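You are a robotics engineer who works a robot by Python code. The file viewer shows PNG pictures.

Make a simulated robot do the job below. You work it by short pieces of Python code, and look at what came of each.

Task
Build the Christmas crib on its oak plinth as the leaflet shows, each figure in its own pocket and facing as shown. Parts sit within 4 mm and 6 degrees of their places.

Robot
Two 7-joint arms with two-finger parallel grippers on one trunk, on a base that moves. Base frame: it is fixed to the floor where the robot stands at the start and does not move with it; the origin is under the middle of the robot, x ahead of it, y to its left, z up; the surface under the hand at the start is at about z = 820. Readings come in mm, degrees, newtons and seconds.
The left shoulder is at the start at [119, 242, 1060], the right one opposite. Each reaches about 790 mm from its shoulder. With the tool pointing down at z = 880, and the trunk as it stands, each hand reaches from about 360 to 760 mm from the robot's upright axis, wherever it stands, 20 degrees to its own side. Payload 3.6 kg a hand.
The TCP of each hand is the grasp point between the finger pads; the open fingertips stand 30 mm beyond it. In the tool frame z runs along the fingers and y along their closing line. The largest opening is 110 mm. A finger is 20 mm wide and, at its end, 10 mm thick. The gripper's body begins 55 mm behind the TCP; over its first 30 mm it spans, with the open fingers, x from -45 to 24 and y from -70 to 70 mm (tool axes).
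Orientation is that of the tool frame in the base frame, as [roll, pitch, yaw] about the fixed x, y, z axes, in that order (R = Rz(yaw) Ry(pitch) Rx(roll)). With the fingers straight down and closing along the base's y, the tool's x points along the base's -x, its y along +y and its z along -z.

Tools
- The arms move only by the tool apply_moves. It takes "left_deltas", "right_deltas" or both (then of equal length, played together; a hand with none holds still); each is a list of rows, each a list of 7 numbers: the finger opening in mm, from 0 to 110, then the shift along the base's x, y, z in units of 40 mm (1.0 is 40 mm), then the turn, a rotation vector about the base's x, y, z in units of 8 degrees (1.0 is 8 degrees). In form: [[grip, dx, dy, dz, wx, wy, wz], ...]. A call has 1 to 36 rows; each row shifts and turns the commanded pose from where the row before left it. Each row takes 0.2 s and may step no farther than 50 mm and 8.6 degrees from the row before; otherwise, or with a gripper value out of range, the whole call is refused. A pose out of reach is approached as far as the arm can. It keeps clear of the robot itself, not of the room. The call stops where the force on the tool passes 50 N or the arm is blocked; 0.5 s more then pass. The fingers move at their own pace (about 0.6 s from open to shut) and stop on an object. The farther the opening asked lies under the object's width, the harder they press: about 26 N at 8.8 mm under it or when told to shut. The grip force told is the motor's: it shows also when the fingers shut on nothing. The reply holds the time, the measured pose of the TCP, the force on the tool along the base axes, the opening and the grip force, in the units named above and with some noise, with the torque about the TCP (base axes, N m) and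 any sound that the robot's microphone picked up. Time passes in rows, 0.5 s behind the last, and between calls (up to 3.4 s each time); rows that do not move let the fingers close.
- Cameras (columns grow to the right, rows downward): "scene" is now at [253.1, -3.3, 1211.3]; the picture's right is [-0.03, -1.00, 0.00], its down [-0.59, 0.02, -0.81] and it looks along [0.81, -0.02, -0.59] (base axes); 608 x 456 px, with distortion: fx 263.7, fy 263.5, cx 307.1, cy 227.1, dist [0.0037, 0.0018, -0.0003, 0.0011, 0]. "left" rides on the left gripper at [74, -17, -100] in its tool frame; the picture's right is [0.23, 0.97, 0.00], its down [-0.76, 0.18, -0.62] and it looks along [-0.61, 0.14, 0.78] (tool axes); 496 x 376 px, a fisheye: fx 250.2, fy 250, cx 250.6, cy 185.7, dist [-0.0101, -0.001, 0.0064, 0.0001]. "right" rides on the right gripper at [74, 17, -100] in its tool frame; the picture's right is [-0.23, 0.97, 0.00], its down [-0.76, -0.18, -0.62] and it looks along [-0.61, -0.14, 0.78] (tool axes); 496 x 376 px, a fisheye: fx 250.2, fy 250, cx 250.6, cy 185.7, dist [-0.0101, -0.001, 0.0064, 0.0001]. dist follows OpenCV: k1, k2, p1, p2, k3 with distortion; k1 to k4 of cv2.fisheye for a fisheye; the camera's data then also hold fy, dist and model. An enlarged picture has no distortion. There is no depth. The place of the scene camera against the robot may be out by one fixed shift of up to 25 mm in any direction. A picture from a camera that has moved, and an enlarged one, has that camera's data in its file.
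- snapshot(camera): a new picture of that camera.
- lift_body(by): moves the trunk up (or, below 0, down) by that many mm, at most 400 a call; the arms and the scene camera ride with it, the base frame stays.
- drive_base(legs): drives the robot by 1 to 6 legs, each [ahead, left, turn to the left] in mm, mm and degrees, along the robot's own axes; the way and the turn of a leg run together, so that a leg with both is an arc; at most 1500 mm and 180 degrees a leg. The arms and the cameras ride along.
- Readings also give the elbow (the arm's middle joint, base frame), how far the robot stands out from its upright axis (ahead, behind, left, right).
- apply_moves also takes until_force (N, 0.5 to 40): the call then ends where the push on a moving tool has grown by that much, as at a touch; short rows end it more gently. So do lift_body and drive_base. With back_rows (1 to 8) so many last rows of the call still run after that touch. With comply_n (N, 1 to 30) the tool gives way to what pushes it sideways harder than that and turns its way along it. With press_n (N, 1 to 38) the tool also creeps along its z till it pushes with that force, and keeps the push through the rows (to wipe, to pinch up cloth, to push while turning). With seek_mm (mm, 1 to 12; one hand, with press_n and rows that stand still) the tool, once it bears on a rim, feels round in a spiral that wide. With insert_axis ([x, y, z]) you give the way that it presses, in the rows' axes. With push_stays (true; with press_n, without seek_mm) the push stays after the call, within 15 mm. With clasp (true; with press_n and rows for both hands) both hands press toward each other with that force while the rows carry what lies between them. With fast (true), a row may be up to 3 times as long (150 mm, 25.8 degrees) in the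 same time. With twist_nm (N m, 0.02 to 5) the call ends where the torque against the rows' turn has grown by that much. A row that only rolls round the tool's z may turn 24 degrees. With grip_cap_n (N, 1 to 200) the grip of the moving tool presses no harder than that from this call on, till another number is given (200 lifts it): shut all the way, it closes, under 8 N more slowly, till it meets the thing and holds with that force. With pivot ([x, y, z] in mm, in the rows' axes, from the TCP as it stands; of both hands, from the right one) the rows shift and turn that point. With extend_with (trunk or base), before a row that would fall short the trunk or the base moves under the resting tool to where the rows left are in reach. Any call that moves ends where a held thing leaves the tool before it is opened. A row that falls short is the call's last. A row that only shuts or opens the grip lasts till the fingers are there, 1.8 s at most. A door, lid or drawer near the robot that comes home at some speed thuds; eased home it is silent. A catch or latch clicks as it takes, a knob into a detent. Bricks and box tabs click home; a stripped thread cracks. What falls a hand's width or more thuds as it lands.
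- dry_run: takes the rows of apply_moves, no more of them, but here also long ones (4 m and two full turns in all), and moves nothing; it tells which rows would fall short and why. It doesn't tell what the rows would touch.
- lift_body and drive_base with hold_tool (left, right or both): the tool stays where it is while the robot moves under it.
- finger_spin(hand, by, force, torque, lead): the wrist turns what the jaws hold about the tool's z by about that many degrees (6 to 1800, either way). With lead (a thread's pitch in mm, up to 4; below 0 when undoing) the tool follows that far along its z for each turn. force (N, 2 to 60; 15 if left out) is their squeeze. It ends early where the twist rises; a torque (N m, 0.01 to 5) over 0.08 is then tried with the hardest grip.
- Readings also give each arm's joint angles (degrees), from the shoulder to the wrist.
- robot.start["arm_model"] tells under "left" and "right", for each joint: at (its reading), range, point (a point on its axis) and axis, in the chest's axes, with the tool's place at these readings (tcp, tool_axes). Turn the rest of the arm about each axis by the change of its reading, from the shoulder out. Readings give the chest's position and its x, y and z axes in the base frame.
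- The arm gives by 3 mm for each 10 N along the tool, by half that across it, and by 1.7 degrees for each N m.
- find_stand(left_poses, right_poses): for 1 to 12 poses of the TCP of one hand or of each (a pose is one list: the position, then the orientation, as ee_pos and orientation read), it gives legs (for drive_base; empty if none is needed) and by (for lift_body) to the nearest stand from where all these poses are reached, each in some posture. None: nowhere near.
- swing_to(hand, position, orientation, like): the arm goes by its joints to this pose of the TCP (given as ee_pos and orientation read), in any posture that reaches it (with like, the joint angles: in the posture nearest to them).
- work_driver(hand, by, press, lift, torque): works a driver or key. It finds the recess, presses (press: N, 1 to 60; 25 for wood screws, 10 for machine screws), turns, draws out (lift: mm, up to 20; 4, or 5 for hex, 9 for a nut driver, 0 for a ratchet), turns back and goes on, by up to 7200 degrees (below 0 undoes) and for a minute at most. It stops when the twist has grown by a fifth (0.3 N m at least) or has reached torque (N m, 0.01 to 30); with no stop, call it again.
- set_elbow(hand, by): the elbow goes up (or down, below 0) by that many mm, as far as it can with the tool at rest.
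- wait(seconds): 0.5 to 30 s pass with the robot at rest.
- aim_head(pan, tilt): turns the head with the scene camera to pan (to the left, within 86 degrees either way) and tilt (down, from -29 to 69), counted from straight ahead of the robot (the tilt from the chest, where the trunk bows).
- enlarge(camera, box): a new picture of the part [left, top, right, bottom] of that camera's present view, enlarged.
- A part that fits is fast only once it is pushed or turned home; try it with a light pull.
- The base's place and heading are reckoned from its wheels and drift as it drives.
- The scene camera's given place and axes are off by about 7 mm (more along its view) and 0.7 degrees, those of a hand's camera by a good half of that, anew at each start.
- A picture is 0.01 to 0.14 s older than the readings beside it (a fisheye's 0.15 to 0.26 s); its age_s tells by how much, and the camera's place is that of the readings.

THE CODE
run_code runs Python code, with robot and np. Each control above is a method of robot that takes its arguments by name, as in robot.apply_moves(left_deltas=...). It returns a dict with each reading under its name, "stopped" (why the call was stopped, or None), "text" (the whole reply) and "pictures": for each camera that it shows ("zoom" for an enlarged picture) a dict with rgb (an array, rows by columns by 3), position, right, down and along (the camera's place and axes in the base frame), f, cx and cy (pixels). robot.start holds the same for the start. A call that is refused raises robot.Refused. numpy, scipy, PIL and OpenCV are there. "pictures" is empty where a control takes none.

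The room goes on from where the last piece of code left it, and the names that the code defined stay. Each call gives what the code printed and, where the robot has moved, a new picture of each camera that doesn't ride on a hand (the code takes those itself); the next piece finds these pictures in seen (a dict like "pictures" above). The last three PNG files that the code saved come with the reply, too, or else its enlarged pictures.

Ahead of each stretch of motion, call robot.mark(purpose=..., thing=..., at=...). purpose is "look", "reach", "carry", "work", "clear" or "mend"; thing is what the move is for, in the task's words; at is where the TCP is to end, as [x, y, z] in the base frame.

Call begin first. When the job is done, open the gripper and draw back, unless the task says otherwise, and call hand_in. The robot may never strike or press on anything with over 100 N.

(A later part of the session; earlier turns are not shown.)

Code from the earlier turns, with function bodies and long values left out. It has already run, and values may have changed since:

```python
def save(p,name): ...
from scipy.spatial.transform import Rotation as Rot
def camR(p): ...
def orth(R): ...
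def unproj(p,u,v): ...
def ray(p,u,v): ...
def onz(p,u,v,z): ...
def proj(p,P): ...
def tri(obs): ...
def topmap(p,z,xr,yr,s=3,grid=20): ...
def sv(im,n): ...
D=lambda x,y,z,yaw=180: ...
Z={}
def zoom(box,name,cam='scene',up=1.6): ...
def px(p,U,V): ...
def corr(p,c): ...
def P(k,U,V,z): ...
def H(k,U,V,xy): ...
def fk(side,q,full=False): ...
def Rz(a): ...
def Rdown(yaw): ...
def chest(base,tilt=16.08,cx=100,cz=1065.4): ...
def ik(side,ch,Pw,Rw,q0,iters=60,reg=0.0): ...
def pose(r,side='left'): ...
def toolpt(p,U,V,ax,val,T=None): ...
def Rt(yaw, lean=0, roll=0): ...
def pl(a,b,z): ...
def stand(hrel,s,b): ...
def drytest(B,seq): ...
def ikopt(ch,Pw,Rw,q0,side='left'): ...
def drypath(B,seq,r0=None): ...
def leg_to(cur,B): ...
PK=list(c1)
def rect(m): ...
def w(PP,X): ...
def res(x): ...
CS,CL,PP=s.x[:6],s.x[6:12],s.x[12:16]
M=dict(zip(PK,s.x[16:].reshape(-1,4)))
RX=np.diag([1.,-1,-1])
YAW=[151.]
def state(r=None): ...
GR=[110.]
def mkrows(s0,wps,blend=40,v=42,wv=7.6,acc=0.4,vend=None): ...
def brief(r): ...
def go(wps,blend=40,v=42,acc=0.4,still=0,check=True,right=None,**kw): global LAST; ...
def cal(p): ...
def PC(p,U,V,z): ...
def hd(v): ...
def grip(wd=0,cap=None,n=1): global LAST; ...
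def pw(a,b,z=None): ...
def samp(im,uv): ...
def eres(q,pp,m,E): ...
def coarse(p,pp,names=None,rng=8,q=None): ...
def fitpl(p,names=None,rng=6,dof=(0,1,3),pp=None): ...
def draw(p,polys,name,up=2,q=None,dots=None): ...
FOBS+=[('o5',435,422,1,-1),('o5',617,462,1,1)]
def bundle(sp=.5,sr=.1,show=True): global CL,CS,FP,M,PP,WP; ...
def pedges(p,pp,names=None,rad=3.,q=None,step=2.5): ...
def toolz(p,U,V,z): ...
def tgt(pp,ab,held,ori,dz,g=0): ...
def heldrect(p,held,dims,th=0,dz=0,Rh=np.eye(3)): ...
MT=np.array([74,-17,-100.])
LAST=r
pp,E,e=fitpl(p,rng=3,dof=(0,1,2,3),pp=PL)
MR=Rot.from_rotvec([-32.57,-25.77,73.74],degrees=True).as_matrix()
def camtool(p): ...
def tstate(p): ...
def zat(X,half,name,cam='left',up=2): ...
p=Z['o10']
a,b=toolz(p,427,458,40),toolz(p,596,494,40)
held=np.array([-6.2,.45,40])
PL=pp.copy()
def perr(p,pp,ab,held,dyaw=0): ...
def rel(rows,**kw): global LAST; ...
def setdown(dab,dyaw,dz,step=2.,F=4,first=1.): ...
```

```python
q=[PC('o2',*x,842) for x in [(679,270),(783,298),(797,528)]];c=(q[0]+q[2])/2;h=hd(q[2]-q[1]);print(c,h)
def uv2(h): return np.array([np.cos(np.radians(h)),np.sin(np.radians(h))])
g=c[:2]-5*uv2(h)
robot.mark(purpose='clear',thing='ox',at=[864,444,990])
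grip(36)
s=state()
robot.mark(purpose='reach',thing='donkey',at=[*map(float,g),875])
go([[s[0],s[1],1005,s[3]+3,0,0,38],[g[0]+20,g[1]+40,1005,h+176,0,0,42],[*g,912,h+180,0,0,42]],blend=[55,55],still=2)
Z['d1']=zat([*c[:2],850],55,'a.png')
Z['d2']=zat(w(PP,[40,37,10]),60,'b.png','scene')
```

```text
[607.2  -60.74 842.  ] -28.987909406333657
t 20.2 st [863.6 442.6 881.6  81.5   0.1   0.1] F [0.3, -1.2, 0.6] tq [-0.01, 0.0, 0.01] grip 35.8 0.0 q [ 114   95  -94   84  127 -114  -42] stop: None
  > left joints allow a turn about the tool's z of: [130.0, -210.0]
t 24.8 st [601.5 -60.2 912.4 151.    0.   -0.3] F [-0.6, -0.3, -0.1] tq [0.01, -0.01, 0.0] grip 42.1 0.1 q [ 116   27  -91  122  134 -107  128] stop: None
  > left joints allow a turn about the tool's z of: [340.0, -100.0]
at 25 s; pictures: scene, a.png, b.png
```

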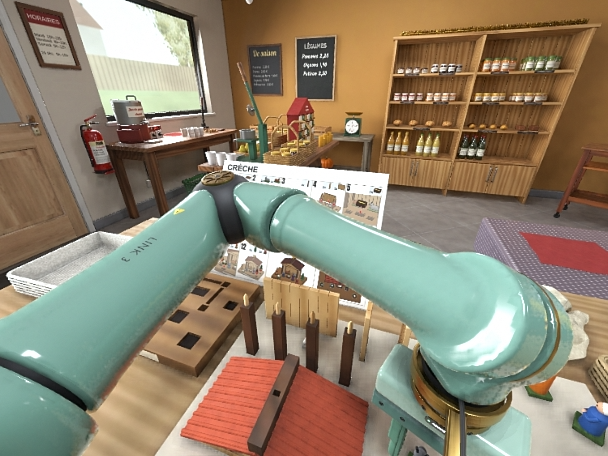

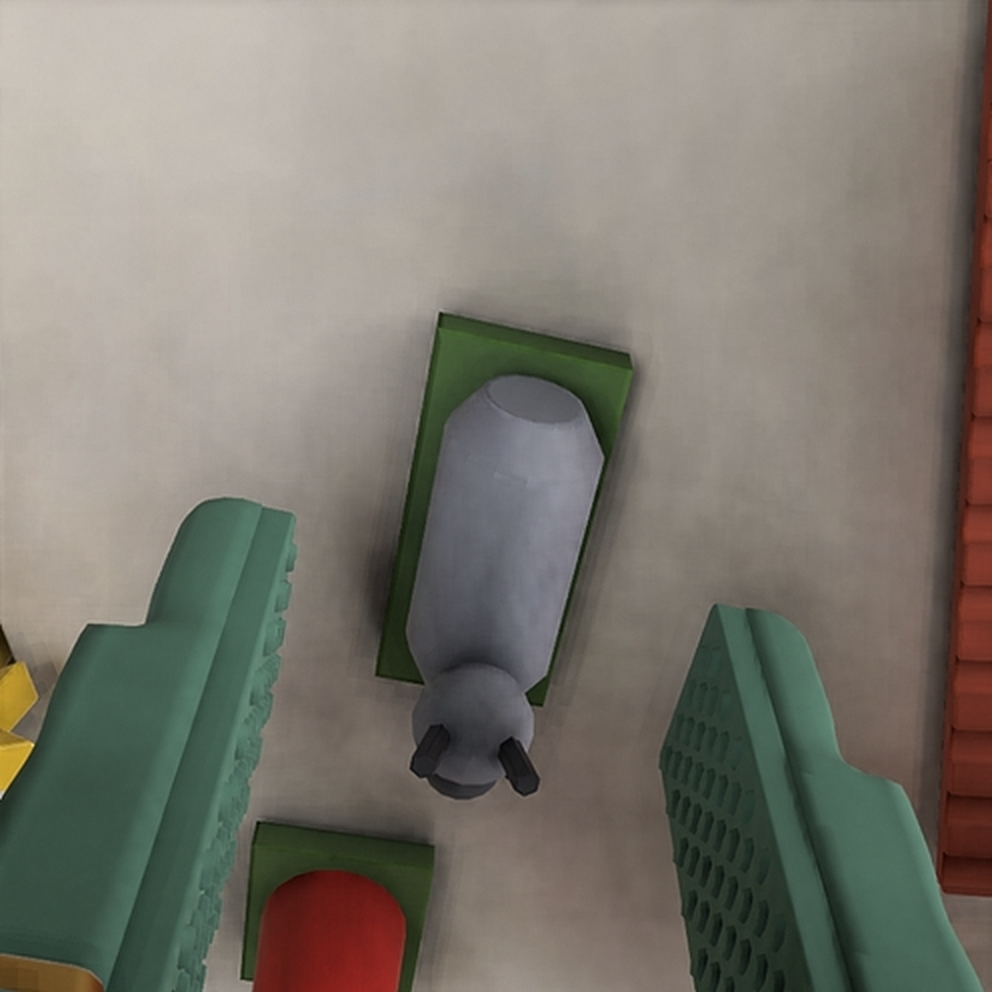

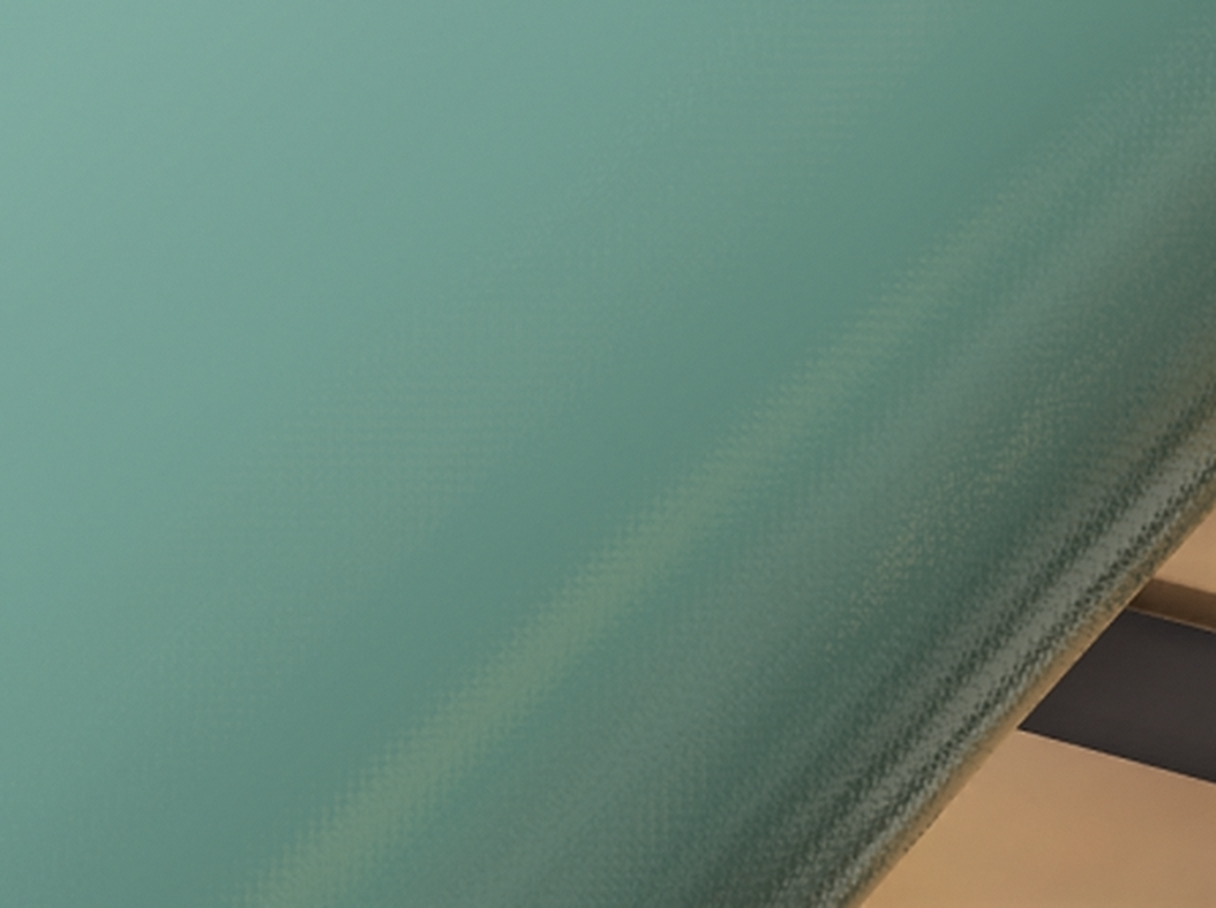

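```python
def quad(p,pts,z):
    # pts: near-left, near-right, far-right, far-left in the picture (near = camera side)
    q=np.array([PC(p,*x,z) for x in pts]);ax=(q[0]-q[3])+(q[1]-q[2]);lat=(q[1]-q[0])+(q[2]-q[3]);la,ll=np.linalg.norm(ax),np.linalg.norm(lat)
    h1=hd(ax);h2=(hd(lat)+90-h1+180)%360-180+h1;h=(h1*la**2+h2*ll**2)/(la**2+ll**2);h+=360*np.round((YAW[0]-h)/360)
    print('centre',q.mean(0),'yaw',round(h,2),(round(h1,1),round(h2,1)),'len',round(la/2,2),'wid',round(ll/2,2));return q.mean(0),h
def goto_rel(p,target,pre=None,**kw):
    # target is given in the picture's frame; shift it into the readings' frame
    off=state()-tstate(p);wps=[list(np.r_[np.array(t[:6])+off,t[6]]) for t in ([pre] if pre is not None else [])+[target]];return go(wps,**kw)
p=Z['d1'];c,h=quad(p,[(438,329),(633,370),(542,706),(375,676)],841.5);print(tstate(p))
g=c[:2]+5.5*uv2(h)
goto_rel(p,[*g,875.5,h,0,0,38],pre=[*g,893,h,0,0,40],v=20,blend=12)
grip(0,18)
Z['d3']=zat([*c[:2],850],50,'a.png');print(tstate(Z['d3']))
```

```text
centre [608.76 -61.48 841.5 ] yaw 151.78 (np.float64(151.7), np.float64(152.3)) len 48.0 wid 23.96
[601.47 -59.89 911.72 150.91  -0.13  -0.28]
t 25.8 st [606.5 -58.4 874.6 152.   -0.5   0.1] F [0.2, -0.5, 0.1] tq [0.01, 0.0, -0.01] grip 38.0 0.0 q [ 111   28  -94  122  127 -105  128] stop: None
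  > left joints allow a turn about the tool's z of: [330.0, -100.0]
t 26.9 st [604.4 -56.9 875.4 152.1   0.    0.1] F [0.3, 0.4, 0.9] tq [0.0, -0.01, 0.05] grip 17.8 16.5 q [ 111   28  -94  122  126 -105  128] stop: None
  > left joints allow a turn about the tool's z of: [330.0, -100.0]
[604.22 -58.33 873.99 151.9   -0.07   0.08]
at 27 s; pictures: scene, a.png
```

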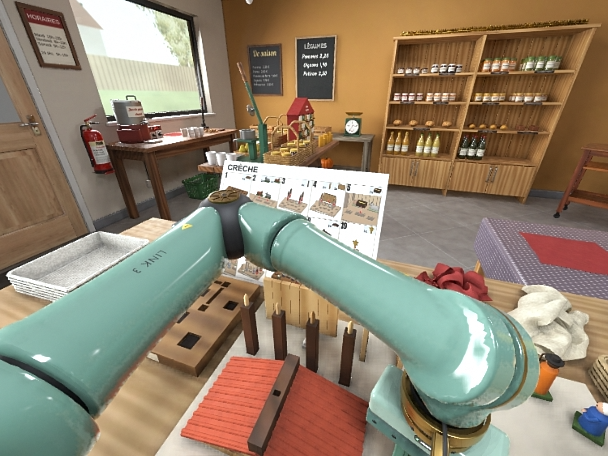

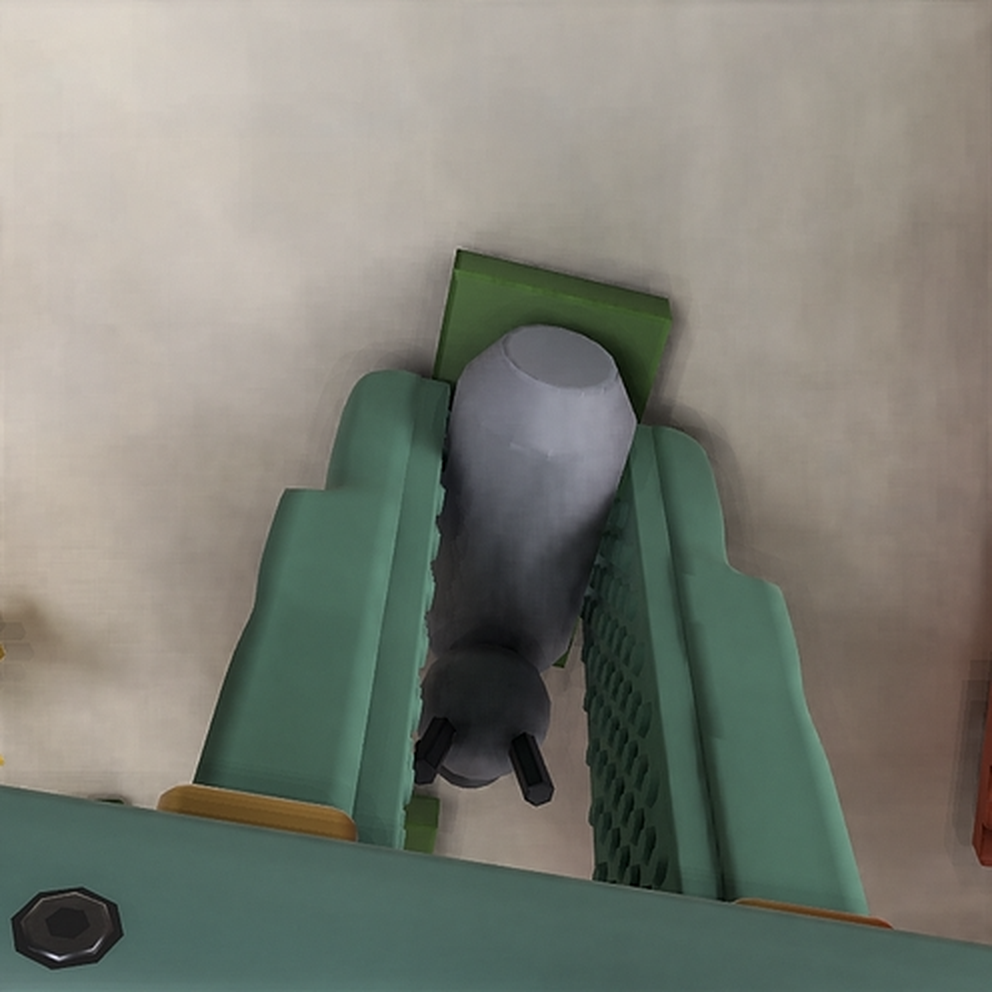

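```python
p=Z['d3']
for z in (29,31,33):
    a,b,c=toolz(p,455,269,z),toolz(p,672,320,z),toolz(p,566,667,z);print(z,a,b,c,np.linalg.norm(a-b).round(2),np.linalg.norm(c-b).round(2),(a+c)/2,hd(b-c).round(2))
z=30.5;a,b,c=toolz(p,455,269,z),toolz(p,672,320,z),toolz(p,566,667,z);held=np.r_[((a+c)/2)[:2],z+6.1];th=hd(b-c)
t=tgt(PL,M['donk'],held,(PL[3]+270+th,0,0),10);print(np.array(t))
s=state();robot.mark(purpose='carry',thing='donkey',at=[float(t[0]),float(t[1]),878])
go([[s[0],s[1],1015,s[3]+4,0,0,0],[t[0]-20,t[1]-30,1015,t[3]-6,0,0,0],t],blend=[50,55],still=2)
def chk(name,dims,th=0,half=60,key='tmp',rng=5,Rh=np.eye(3),names=None,dyaw=0,sc=True):
    global PL
    ab=M[name] if isinstance(name,str) else name
    p=Z[key]=zat(w(PL,[ab[0],ab[1],0]),half,None);pw_=Z[key+'w']=zat(w(PL,[ab[0],ab[1],0]),110,None)
    pp,E,e=fitpl(pw_,names,rng=rng,dof=(0,1,2,3),pp=PL);print('wide',pp,len(E),round(e,2))
    pp2,E,e=fitpl(p,names,rng=1,dof=(0,1),pp=pp);print('near',pp2,len(E),round(e,2));PL=pp2.copy()
    draw(p,[(w(pp2,rect(M[n])),(0,255,255)) for n in PK]+[(heldrect(p,held,dims,th,0,Rh),(255,0,255))],'a.png',dots=E)
    d=perr(p,pp2,ab,held,dyaw)
    if sc: Z[key+'s']=zat(w(PP,[ab[0],ab[1],10]),55,'b.png','scene')
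    return d
if not LAST['stopped']: chk('donk',(47.4,23.55),th,key='d4')
```

```text
29 [ 20.88 -11.55  29.  ] [20.75 11.77 29.  ] [-25.94  11.86  29.  ] 23.33 46.69 [-2.53  0.15 29.  ] -0.1
31 [ 20.16 -11.51  31.  ] [20.03 12.16 31.  ] [-27.36  12.25  31.  ] 23.68 47.39 [-3.6   0.37 31.  ] -0.1
33 [ 19.43 -11.47  33.  ] [19.3  12.55 33.  ] [-28.79  12.64  33.  ] 24.03 48.09 [-4.68  0.58 33.  ] -0.1
[851.84 361.08 891.9  262.06   0.     0.     0.  ]
t 31.7 st [851.5 360.6 891.8 261.8  -0.2   0.1] F [-0.5, -0.7, -0.8] tq [-0.01, 0.02, -0.01] grip 17.8 16.7 q [ 143   92 -121   96  129 -117  155] stop: None
  > left joints allow a turn about the tool's z of: [320.0, -10.0]
wide [819.03 405.53 847.14  -7.83] 135 0.24
near [818.97 405.65 847.14  -7.83] 92 0.38
move [ 0.53 -0.13 -7.95] in plinth axes [ 0.55 -0.05 -7.95] tool yaw 261.73 plinth yaw -7.83
at 32 s; pictures: scene, a.png, b.png
```

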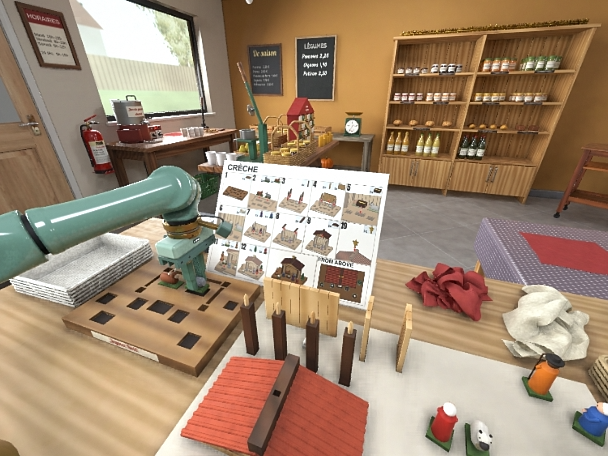

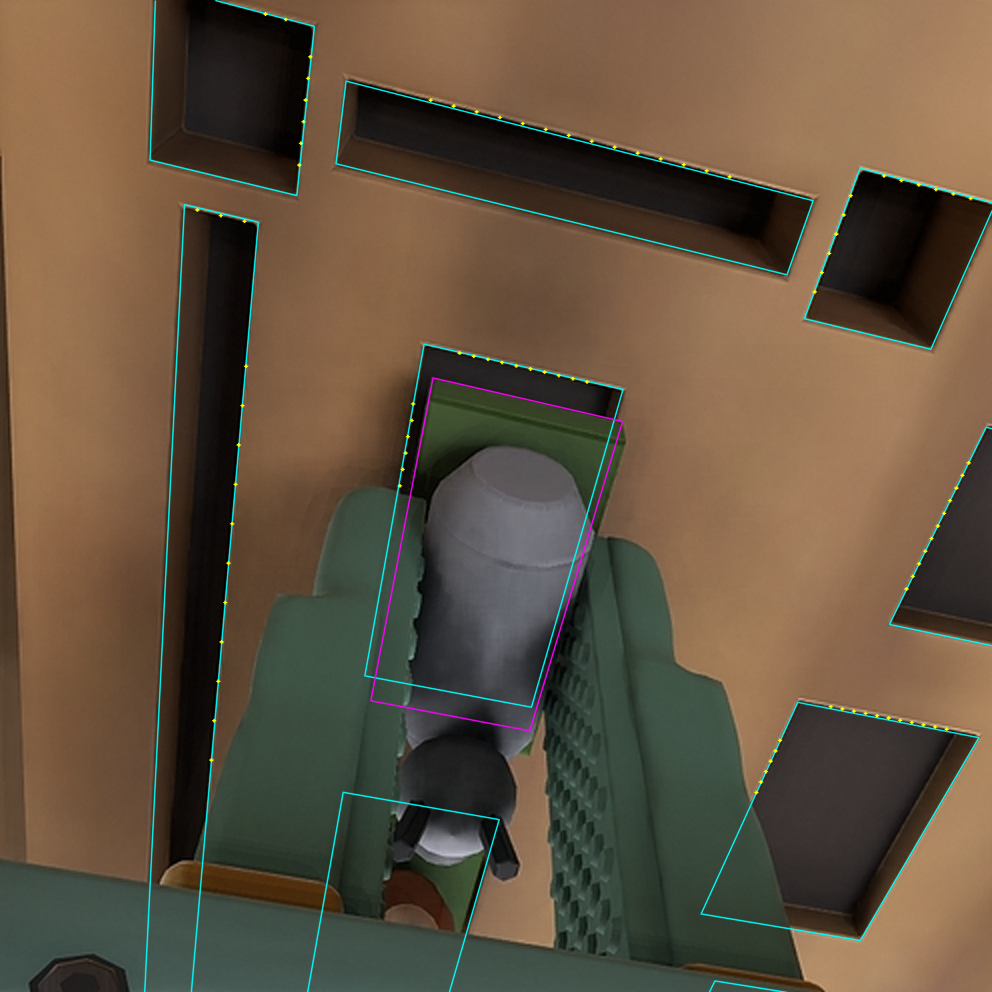

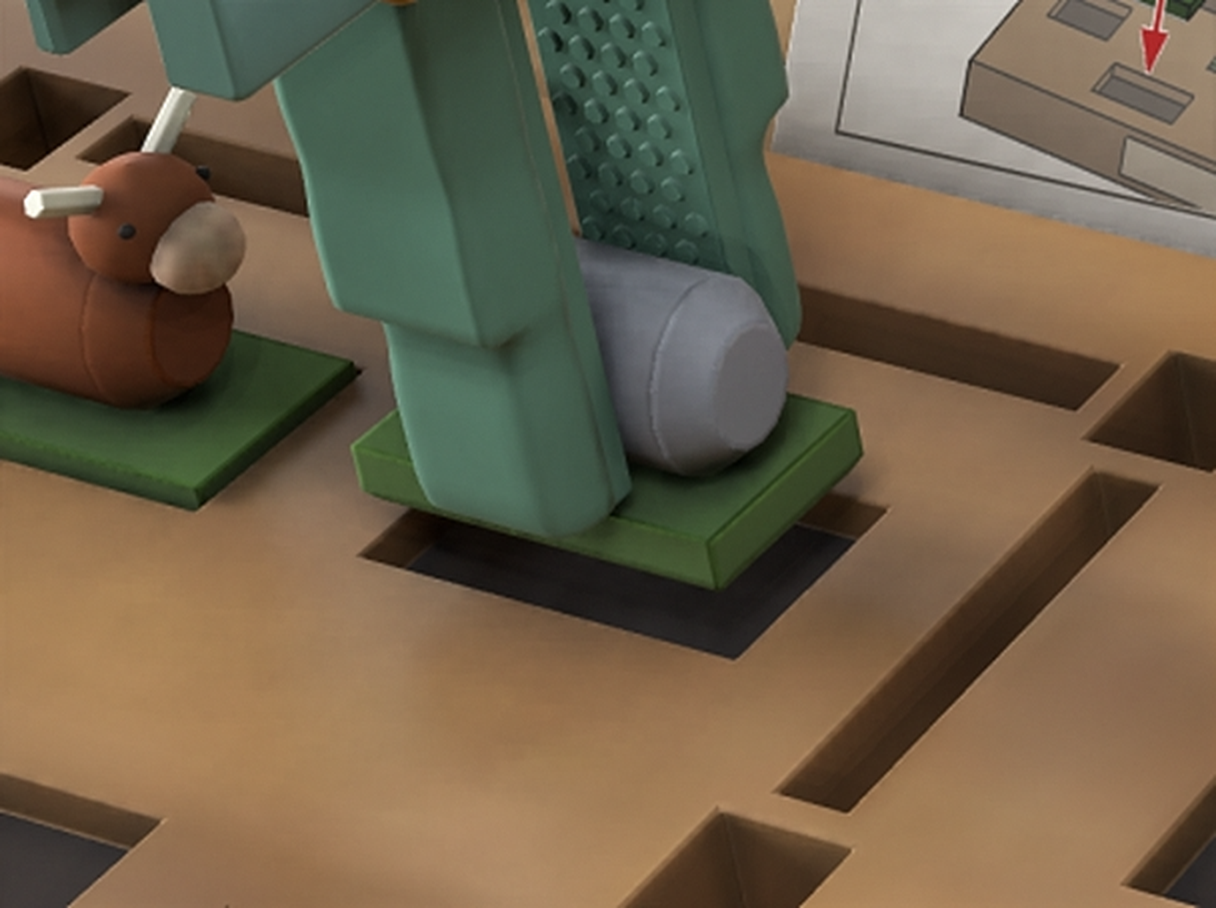

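```python
def brief(r):
    print('t',r['t'],'st',state(r).round(1),'F',r['left_force'],'tq',r['left_torque'],'grip',r['left_grip_width'],r['left_grasp_force'],'q',np.round(r['left_joint angles']).astype(int),'stop:',(r['stopped'] or '')[:110])
    ex=[l for l in r['text'].split('\n') if not any(l.startswith(k) for k in ('t:','left_','right_','trunk tr','robot x','stands out','chest','head pan','left joints allow','right joints allow','stopped in row'))]
    if ex: print('  >',' | '.join(ex))
def hz():
    p=robot.snapshot(camera='left')['pictures']['left'];return camtool(p)[0]
z0=hz();setdown((.5,0),.3,16,step=2.5);print('moved',hz()-z0)
Z['tmp']=zat(w(PP,[40,-10,10]),70,'b.png','scene')
```

```text
t 33.6 st [853.  360.4 883.7 262.3  -0.2   0.1] F [1.1, 0.9, -0.5] tq [0.0, 0.01, -0.03] grip 17.8 16.2 q [ 141   92 -121   96  128 -115  154] stop: stopped in row 7 (left hand): the force on the tool changed by as much as was asked; the commanded pose now li
moved [ 0.44  0.79 -9.17]
at 34 s; pictures: scene, b.png
```

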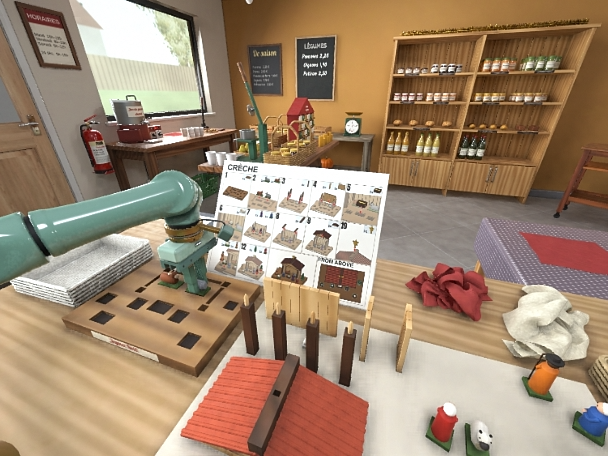

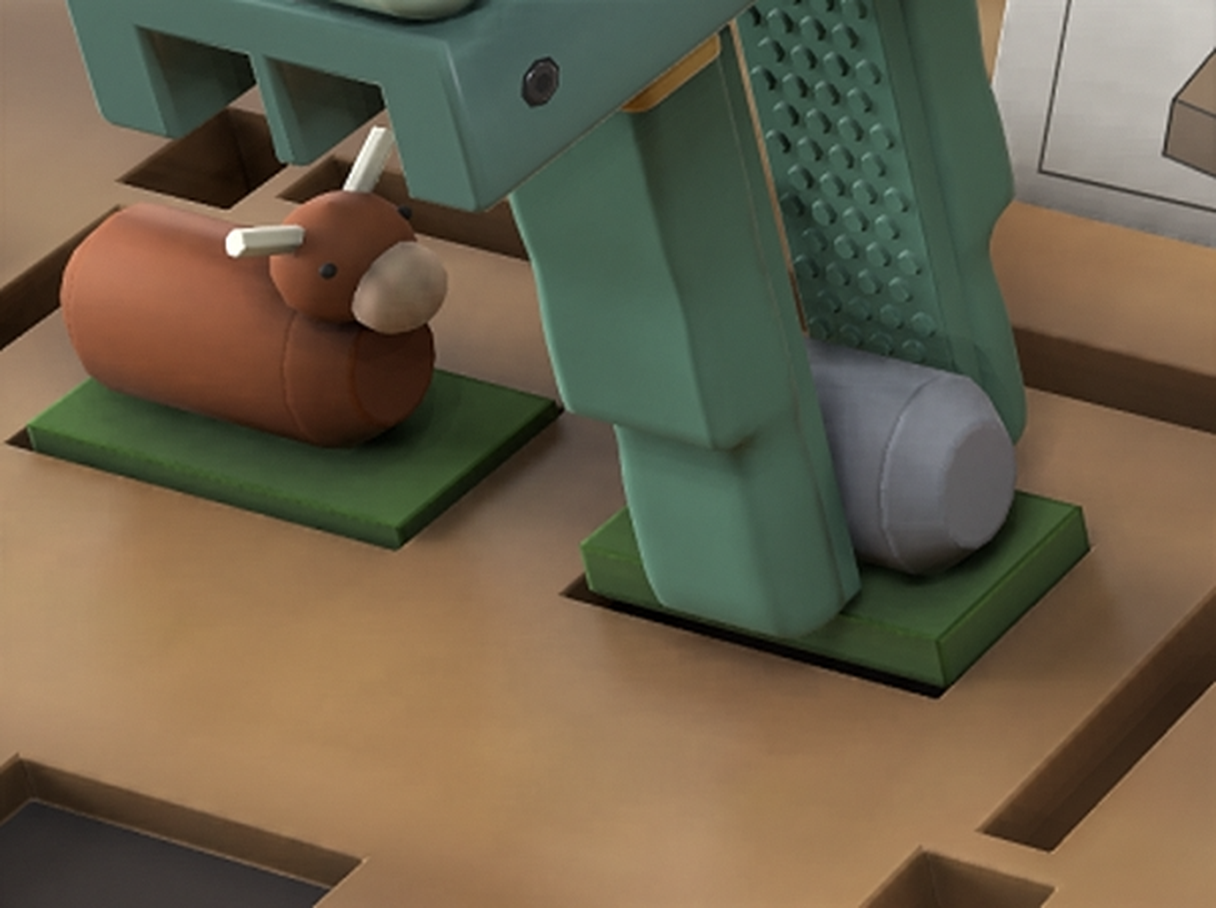

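```python
d=chk('donk',(47.4,23.55),th,half=40,key='d5',rng=3,sc=False)
p=Z['tmp'];pps=fitpl(p,rng=3,dof=(0,1,3))[0];print(pps)
def inpl(p,pp,U,dz,name):
    X=PC(p,*U,pp[2]+dz);return Rz(pp[3]).T@(X-pp[:3])-[*M[name][:2],0]
for U in [(946,686),(1088,546),(589,589)]: print(inpl(p,pps,U,0,'donk'))
print('pocket',[inpl(p,pps,U,0,'donk') for U in [(559,594),(937,698),(1097,546)]])
print('ox',[inpl(p,pps,U,2,'ox') for U in [(27,425),(398,531),(556,402)]])
```

```text
wide [818.4  407.34 845.98  -7.8 ] 120 0.2
near [818.33 407.56 845.98  -7.8 ] 28 0.16
move [-0.52  0.99  0.05] in plinth axes [-0.65  0.91  0.05] tool yaw 262.27 plinth yaw -7.8
[813.82 402.34 847.66  -7.8 ]
[-10.84 -24.01   0.  ]
[ 13.11 -24.02   0.  ]
[-10.92  23.03   0.  ]
pocket [array([-12.66,  25.54,   0.  ]), array([-12.7 , -24.33,   0.  ]), array([ 13.44, -24.96,   0.  ])]
ox [array([-11.31,  25.74,   2.  ]), array([-11.96, -27.49,   2.  ]), array([ 11.85, -27.94,   2.  ])]
at 34 s; pictures: a.png
```

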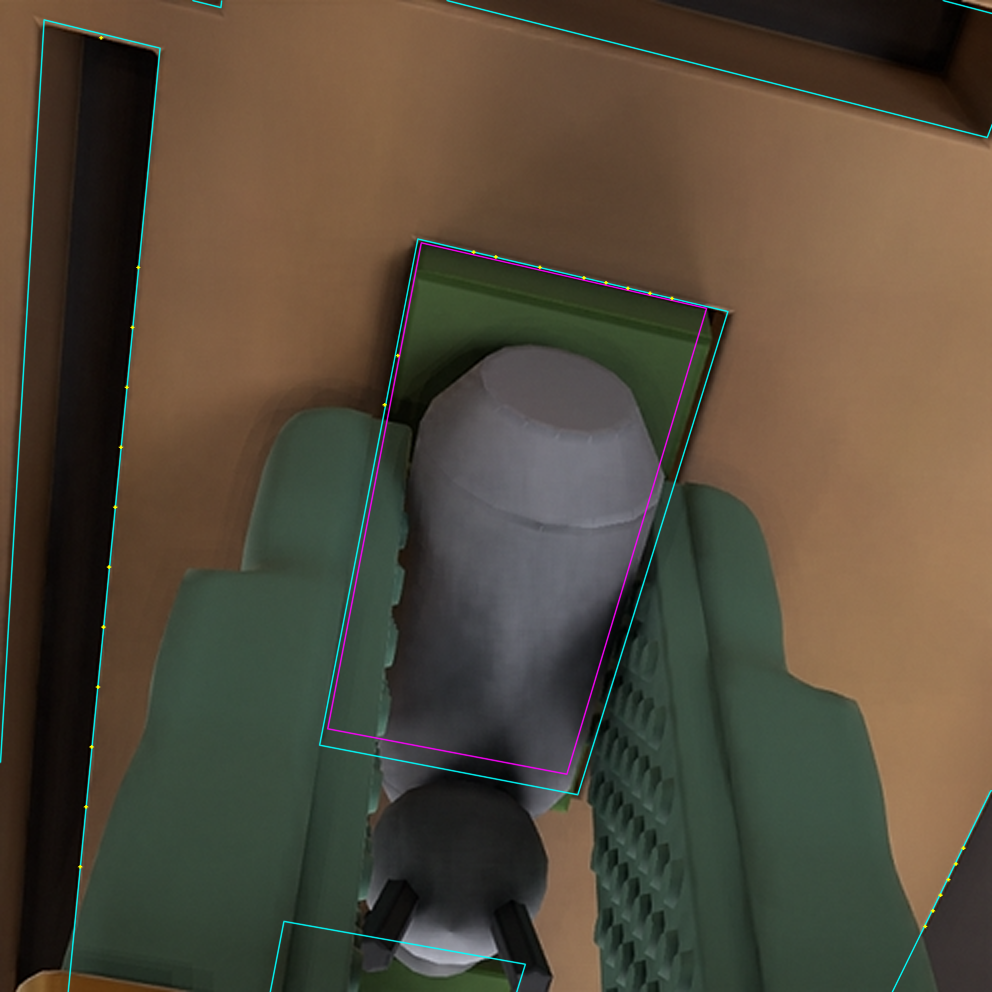

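```python
robot.mark(purpose='carry',thing='donkey',at=[852,361,879])
z0=hz();setdown((-.75,.9),0,7,step=1.5,first=-.4);print('moved',hz()-z0)
Z['tmp']=zat(w(PP,[40,-10,10]),70,'b.png','scene')
```

```text
t 35.6 st [853.4 359.3 879.3 262.3  -0.1   0.1] F [-0.4, -0.1, 0.1] tq [-0.01, -0.01, -0.03] grip 17.8 16.4 q [ 141   92 -121   96  127 -114  154] stop: stopped in row 7 (left hand): the force on the tool changed by as much as was asked; the commanded pose now li
moved [-1.57 -0.16 -3.45]
at 36 s; pictures: scene, b.png
```

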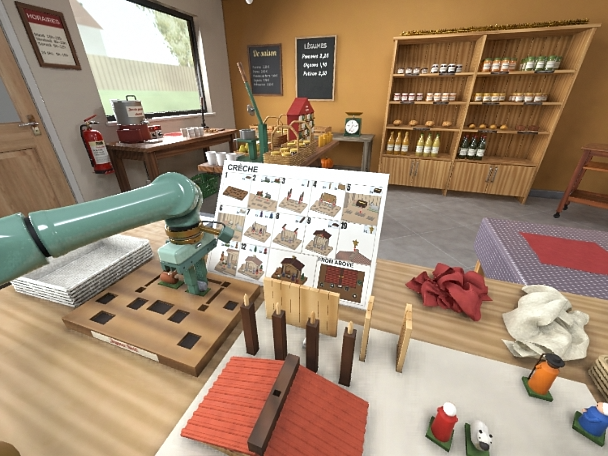

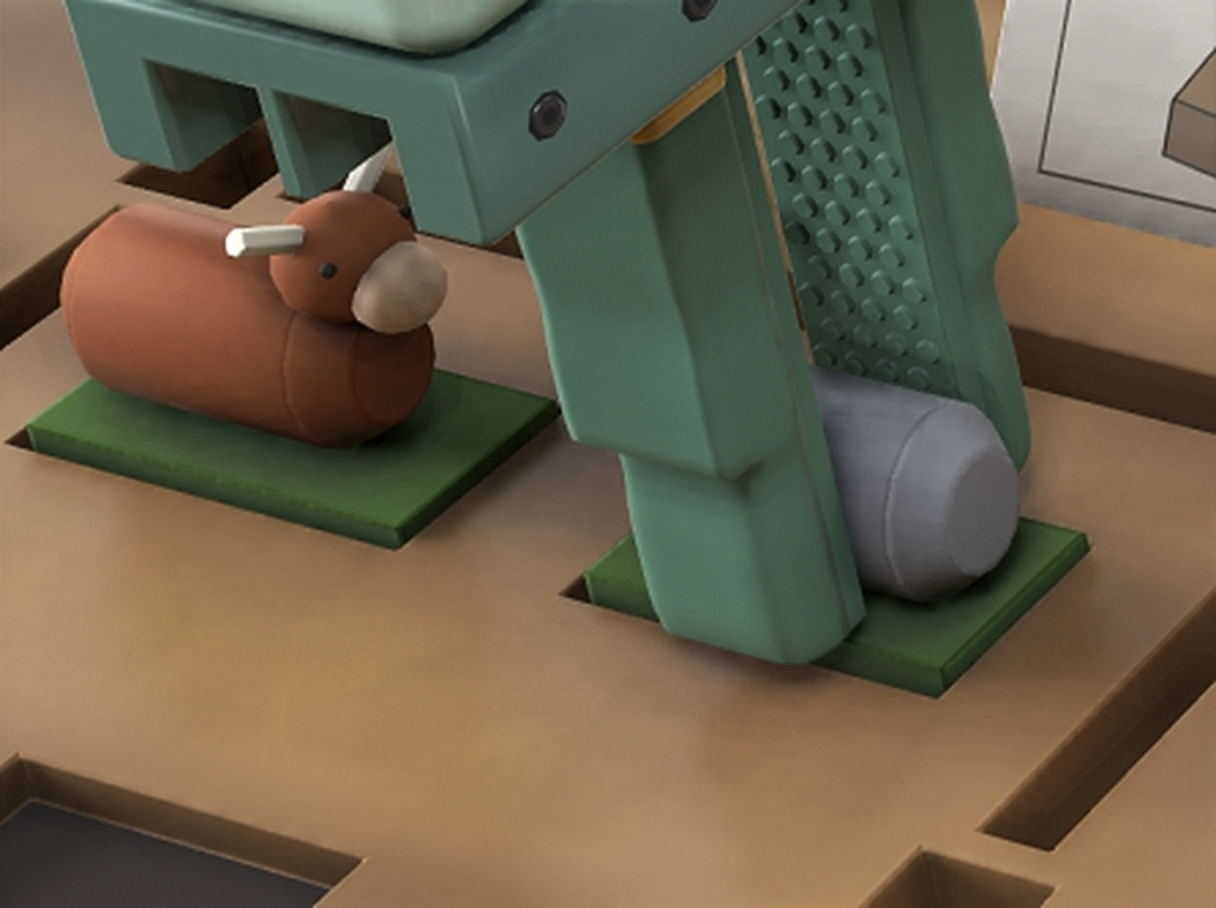

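```python
YAW0=YAW[0];YAW[0]=172
POST={}
for n,pts in dict(p1=[(922,440),(1016,428),(1003,521),(909,533)],p2=[(622,489),(707,475),(700,563),(615,577)],p3=[(332,533),(412,522),(414,606),(337,618)],p4=[(52,577),(129,565),(146,645),(73,657)]).items(): POST[n]=quad('p3',pts,938)
print('p4 hole',[PC('p3',*x,836.8) for x in [(101,463),(163,455),(174,524)]],'p1',[PC('p3',*x,836.8) for x in [(726,363),(797,353),(720,439)]])
YAW[0]=YAW0
robot.mark(purpose='clear',thing='donkey',at=[853,359,990])
grip(36)
s=state();g=POST['p1'][0]
robot.mark(purpose='reach',thing='post',at=[float(g[0]),float(g[1]),925])
go([[s[0],s[1],985,s[3]-4,0,0,36],[g[0]+5,g[1]+10,1020,178,0,0,38],[g[0],g[1],972,172.2,0,0,38]],blend=[45,35],still=2)
Z['q1']=zat([g[0],g[1],900],60,'a.png')
Z['q2']=zat([g[0],g[1],910],80,'b.png','scene')
```

```text
centre [738.25 189.05 938.  ] yaw 174.18 (np.float64(177.8), np.float64(170.9)) len 16.23 wid 17.08
centre [730.72 133.83 938.  ] yaw 172.7 (np.float64(172.4), np.float64(173.0)) len 15.79 wid 16.06
centre [723.28  78.77 938.  ] yaw 171.41 (np.float64(170.8), np.float64(172.0)) len 15.81 wid 15.53
centre [715.79  23.91 938.  ] yaw 173.26 (np.float64(173.8), np.float64(172.7)) len 15.75 wid 15.54
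p4 hole [array([704.25,  17.9 , 836.8 ]), array([707.  ,  34.44, 836.8 ]), array([723.82,  32.05, 836.8 ])] p1 [array([726.6 , 178.88, 836.8 ]), array([729.31, 196.21, 836.8 ]), array([743.77, 177.09, 836.8 ])]
t 36.2 st [852.2 359.1 879.6 262.3  -0.1   0.1] F [0.2, 0.1, 0.9] tq [0.0, -0.01, 0.03] grip 35.9 0.1 q [ 141   92 -121   97  127 -114  154] stop: 
t 39.9 st [739.1 191.1 974.1 172.1  -0.3  -0.1] F [-0.1, -0.3, 0.3] tq [0.01, -0.01, 0.03] grip 37.0 0.1 q [ 135   78 -101  124  150 -127  113] stop:
at 40 s; pictures: scene, a.png, b.png
```

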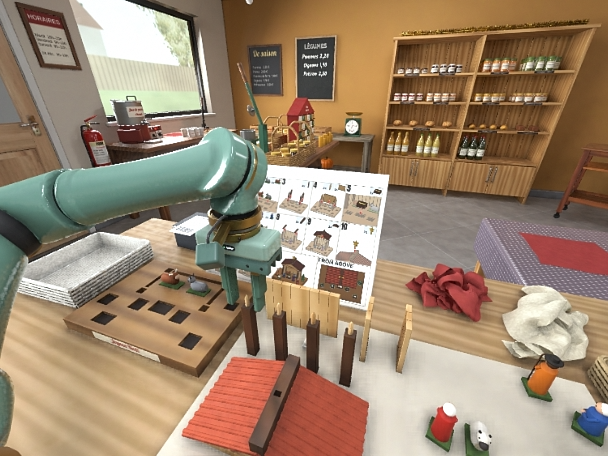

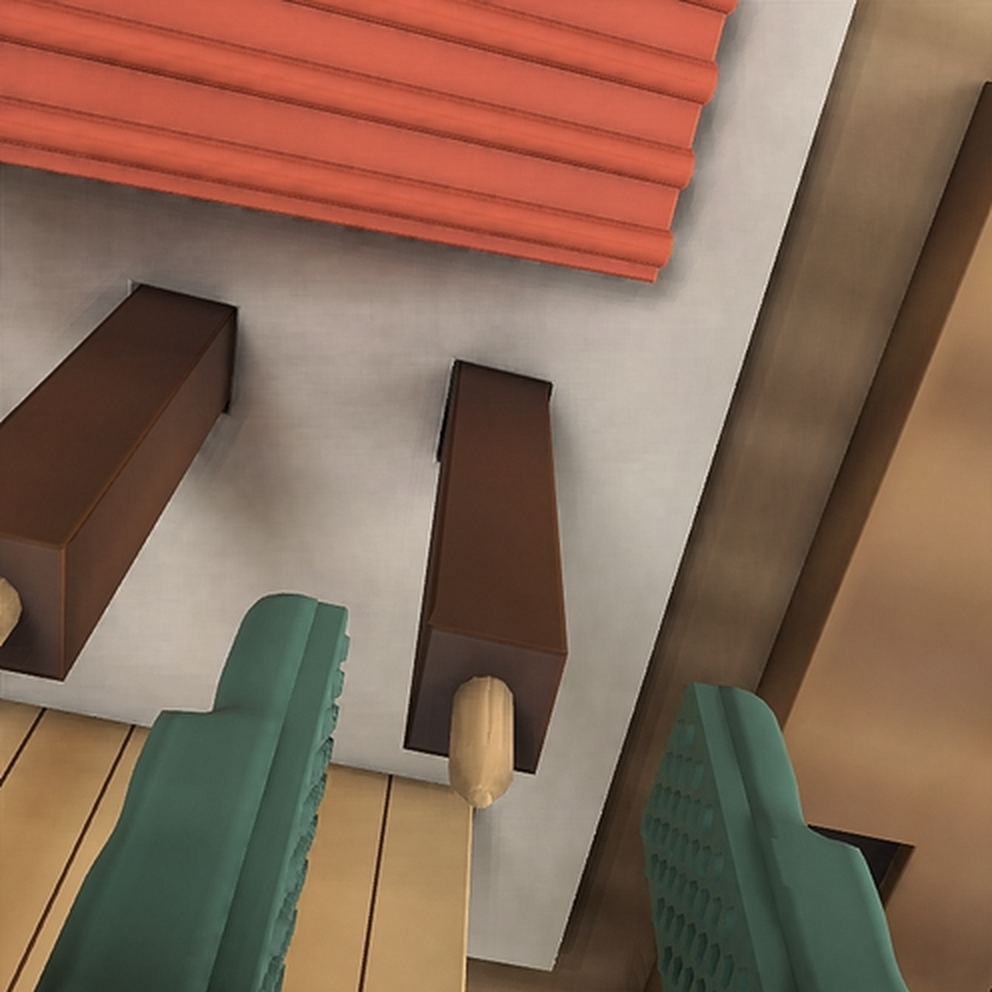

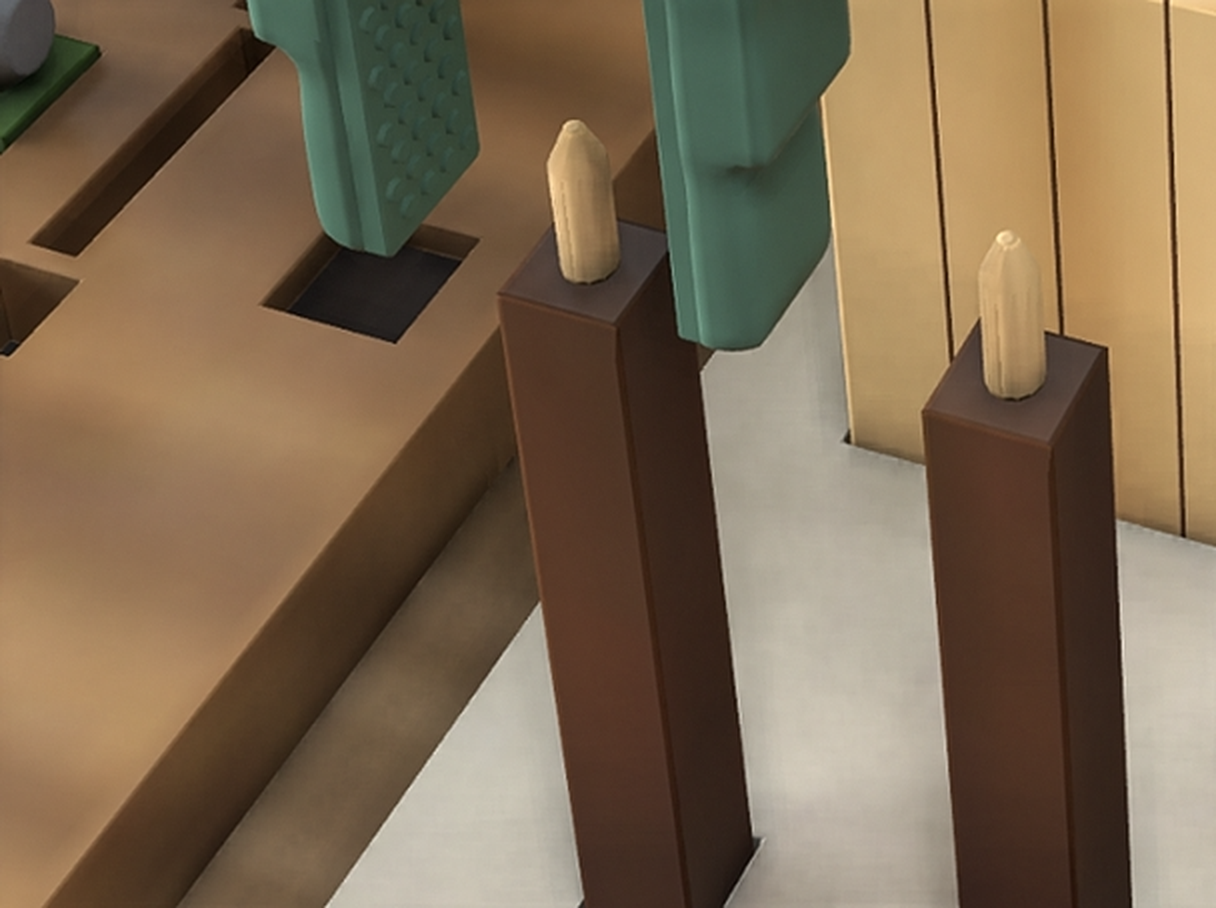

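```python
FC=np.array([-1.3,.4,0])
p=Z['q1'];c,h=quad(p,[(429,624),(568,654),(535,773),(404,748)],938);print(tstate(p))
print([PC(p,*x,836.8) for x in [(455,360),(553,384),(437,463)]])
print(tri([(cal(p),*px(p,429,624)),(cal(Z['q2']),*px(Z['q2'],615,323))]),tri([(cal(p),*px(p,568,654)),(cal(Z['q2']),*px(Z['q2'],498,294))]),tri([(cal(p),*px(p,481,799)),(cal(Z['q2']),*px(Z['q2'],573,124))]))
g=c-Rt(172.2)@FC
goto_rel(p,[g[0],g[1],925,172.2,0,0,32],pre=[g[0],g[1],955,172.2,0,0,34],v=22,blend=10,still=1)
grip(0,200)
Z['q3']=zat([g[0],g[1],870],50,'a.png');print(tstate(Z['q3']))
```

```text
centre [739.89 187.55 938.  ] yaw 172.17 (np.float64(172.0), np.float64(172.4)) len 16.06 wid 16.12
[738.45 189.79 972.35 172.04  -0.3   -0.13]
[array([727.86, 179.81, 836.8 ]), array([730.25, 196.96, 836.8 ]), array([745.43, 177.61, 836.8 ])]
(array([729.38, 180.81, 941.17]), [0.0, 0.0]) (array([732.05, 196.52, 940.09]), [0.0, 0.0]) (array([738.62, 187.63, 961.7 ]), [0.1, 0.1])
t 41.3 st [737.4 188.7 924.3 172.    0.1   0.2] F [-0.6, 0.1, -0.2] tq [0.01, -0.03, -0.04] grip 33.1 0.1 q [ 127   80 -101  127  138 -117  108] stop: 
t 41.8 st [736.9 188.4 923.8 172.6   0.2   0.2] F [0.5, 1.0, -0.3] tq [0.02, -0.06, 0.03] grip 15.5 26.1 q [ 127   80 -101  128  138 -117  108] stop: 
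[738.69 188.16 923.53 172.55   0.15   0.21]
at 42 s; pictures: scene, a.png
```

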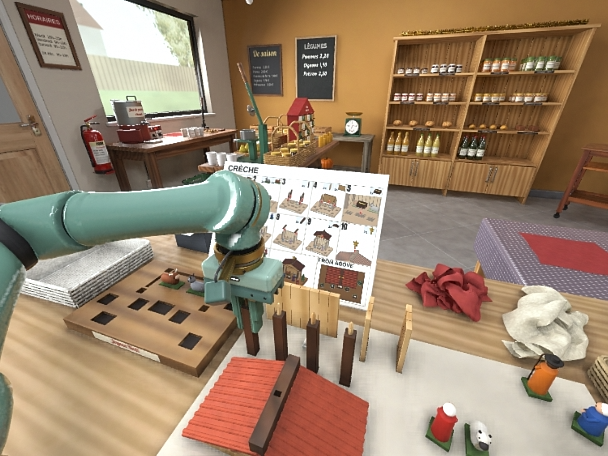

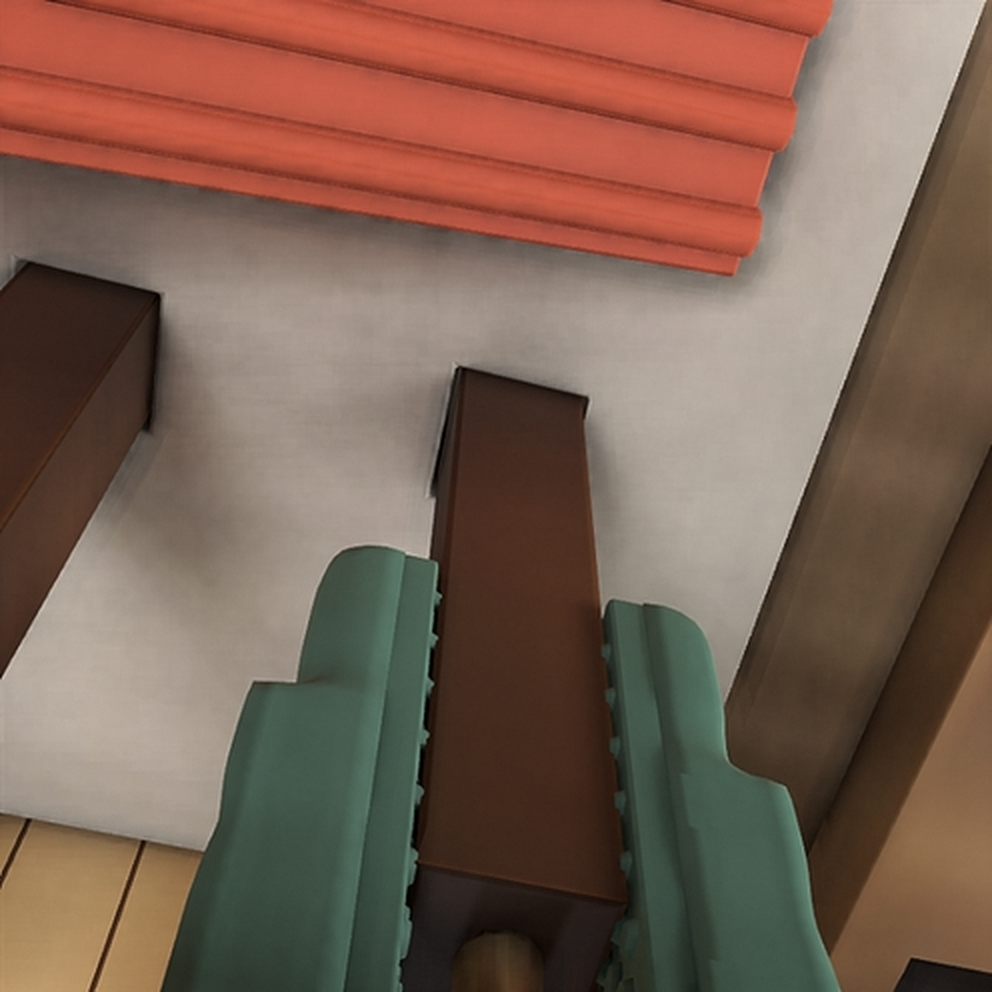

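```python
held=np.array([-1.3,.4,100.]);PL=np.array([818,406.5,846,-7.8])
t=tgt(PL,M['pBL'],held,(172.2,0,0),12);print(np.array(t))
s=state();robot.mark(purpose='carry',thing='post',at=[float(t[0]),float(t[1]),930])
go([[s[0],s[1],1008,s[3],0,0,0],[s[0]+30,s[1]+110,1008,172.2,0,0,0],[t[0],t[1],1005,172.2,0,0,0],t],blend=[35,50,35],still=2,acc=.3)
if not LAST['stopped']: chk('pBL',(15.6,15.6),0,half=40,key='q4')
```

```text
[906.06 478.83 958.   172.2    0.     0.     0.  ]
NOT RUN left hand would fall short: row 6, 7 (row 6: joint 1, 5 at its end (1 is at the shoulder); short by 8.0 mm and 0.0 degrees; another posture of the arm reaches the last pose; with extend_with the robot looks for a place from which the rows are in reach)
wide [817.8  404.51 845.48  -7.82] 136 0.1
near [817.97 404.6  845.48  -7.82] 39 0.16
move [167.15 289.13  21.95] in plinth axes [126.25 309.18  21.95] tool yaw 172.55 plinth yaw -7.82
at 42 s; pictures: scene, a.png, b.png
```

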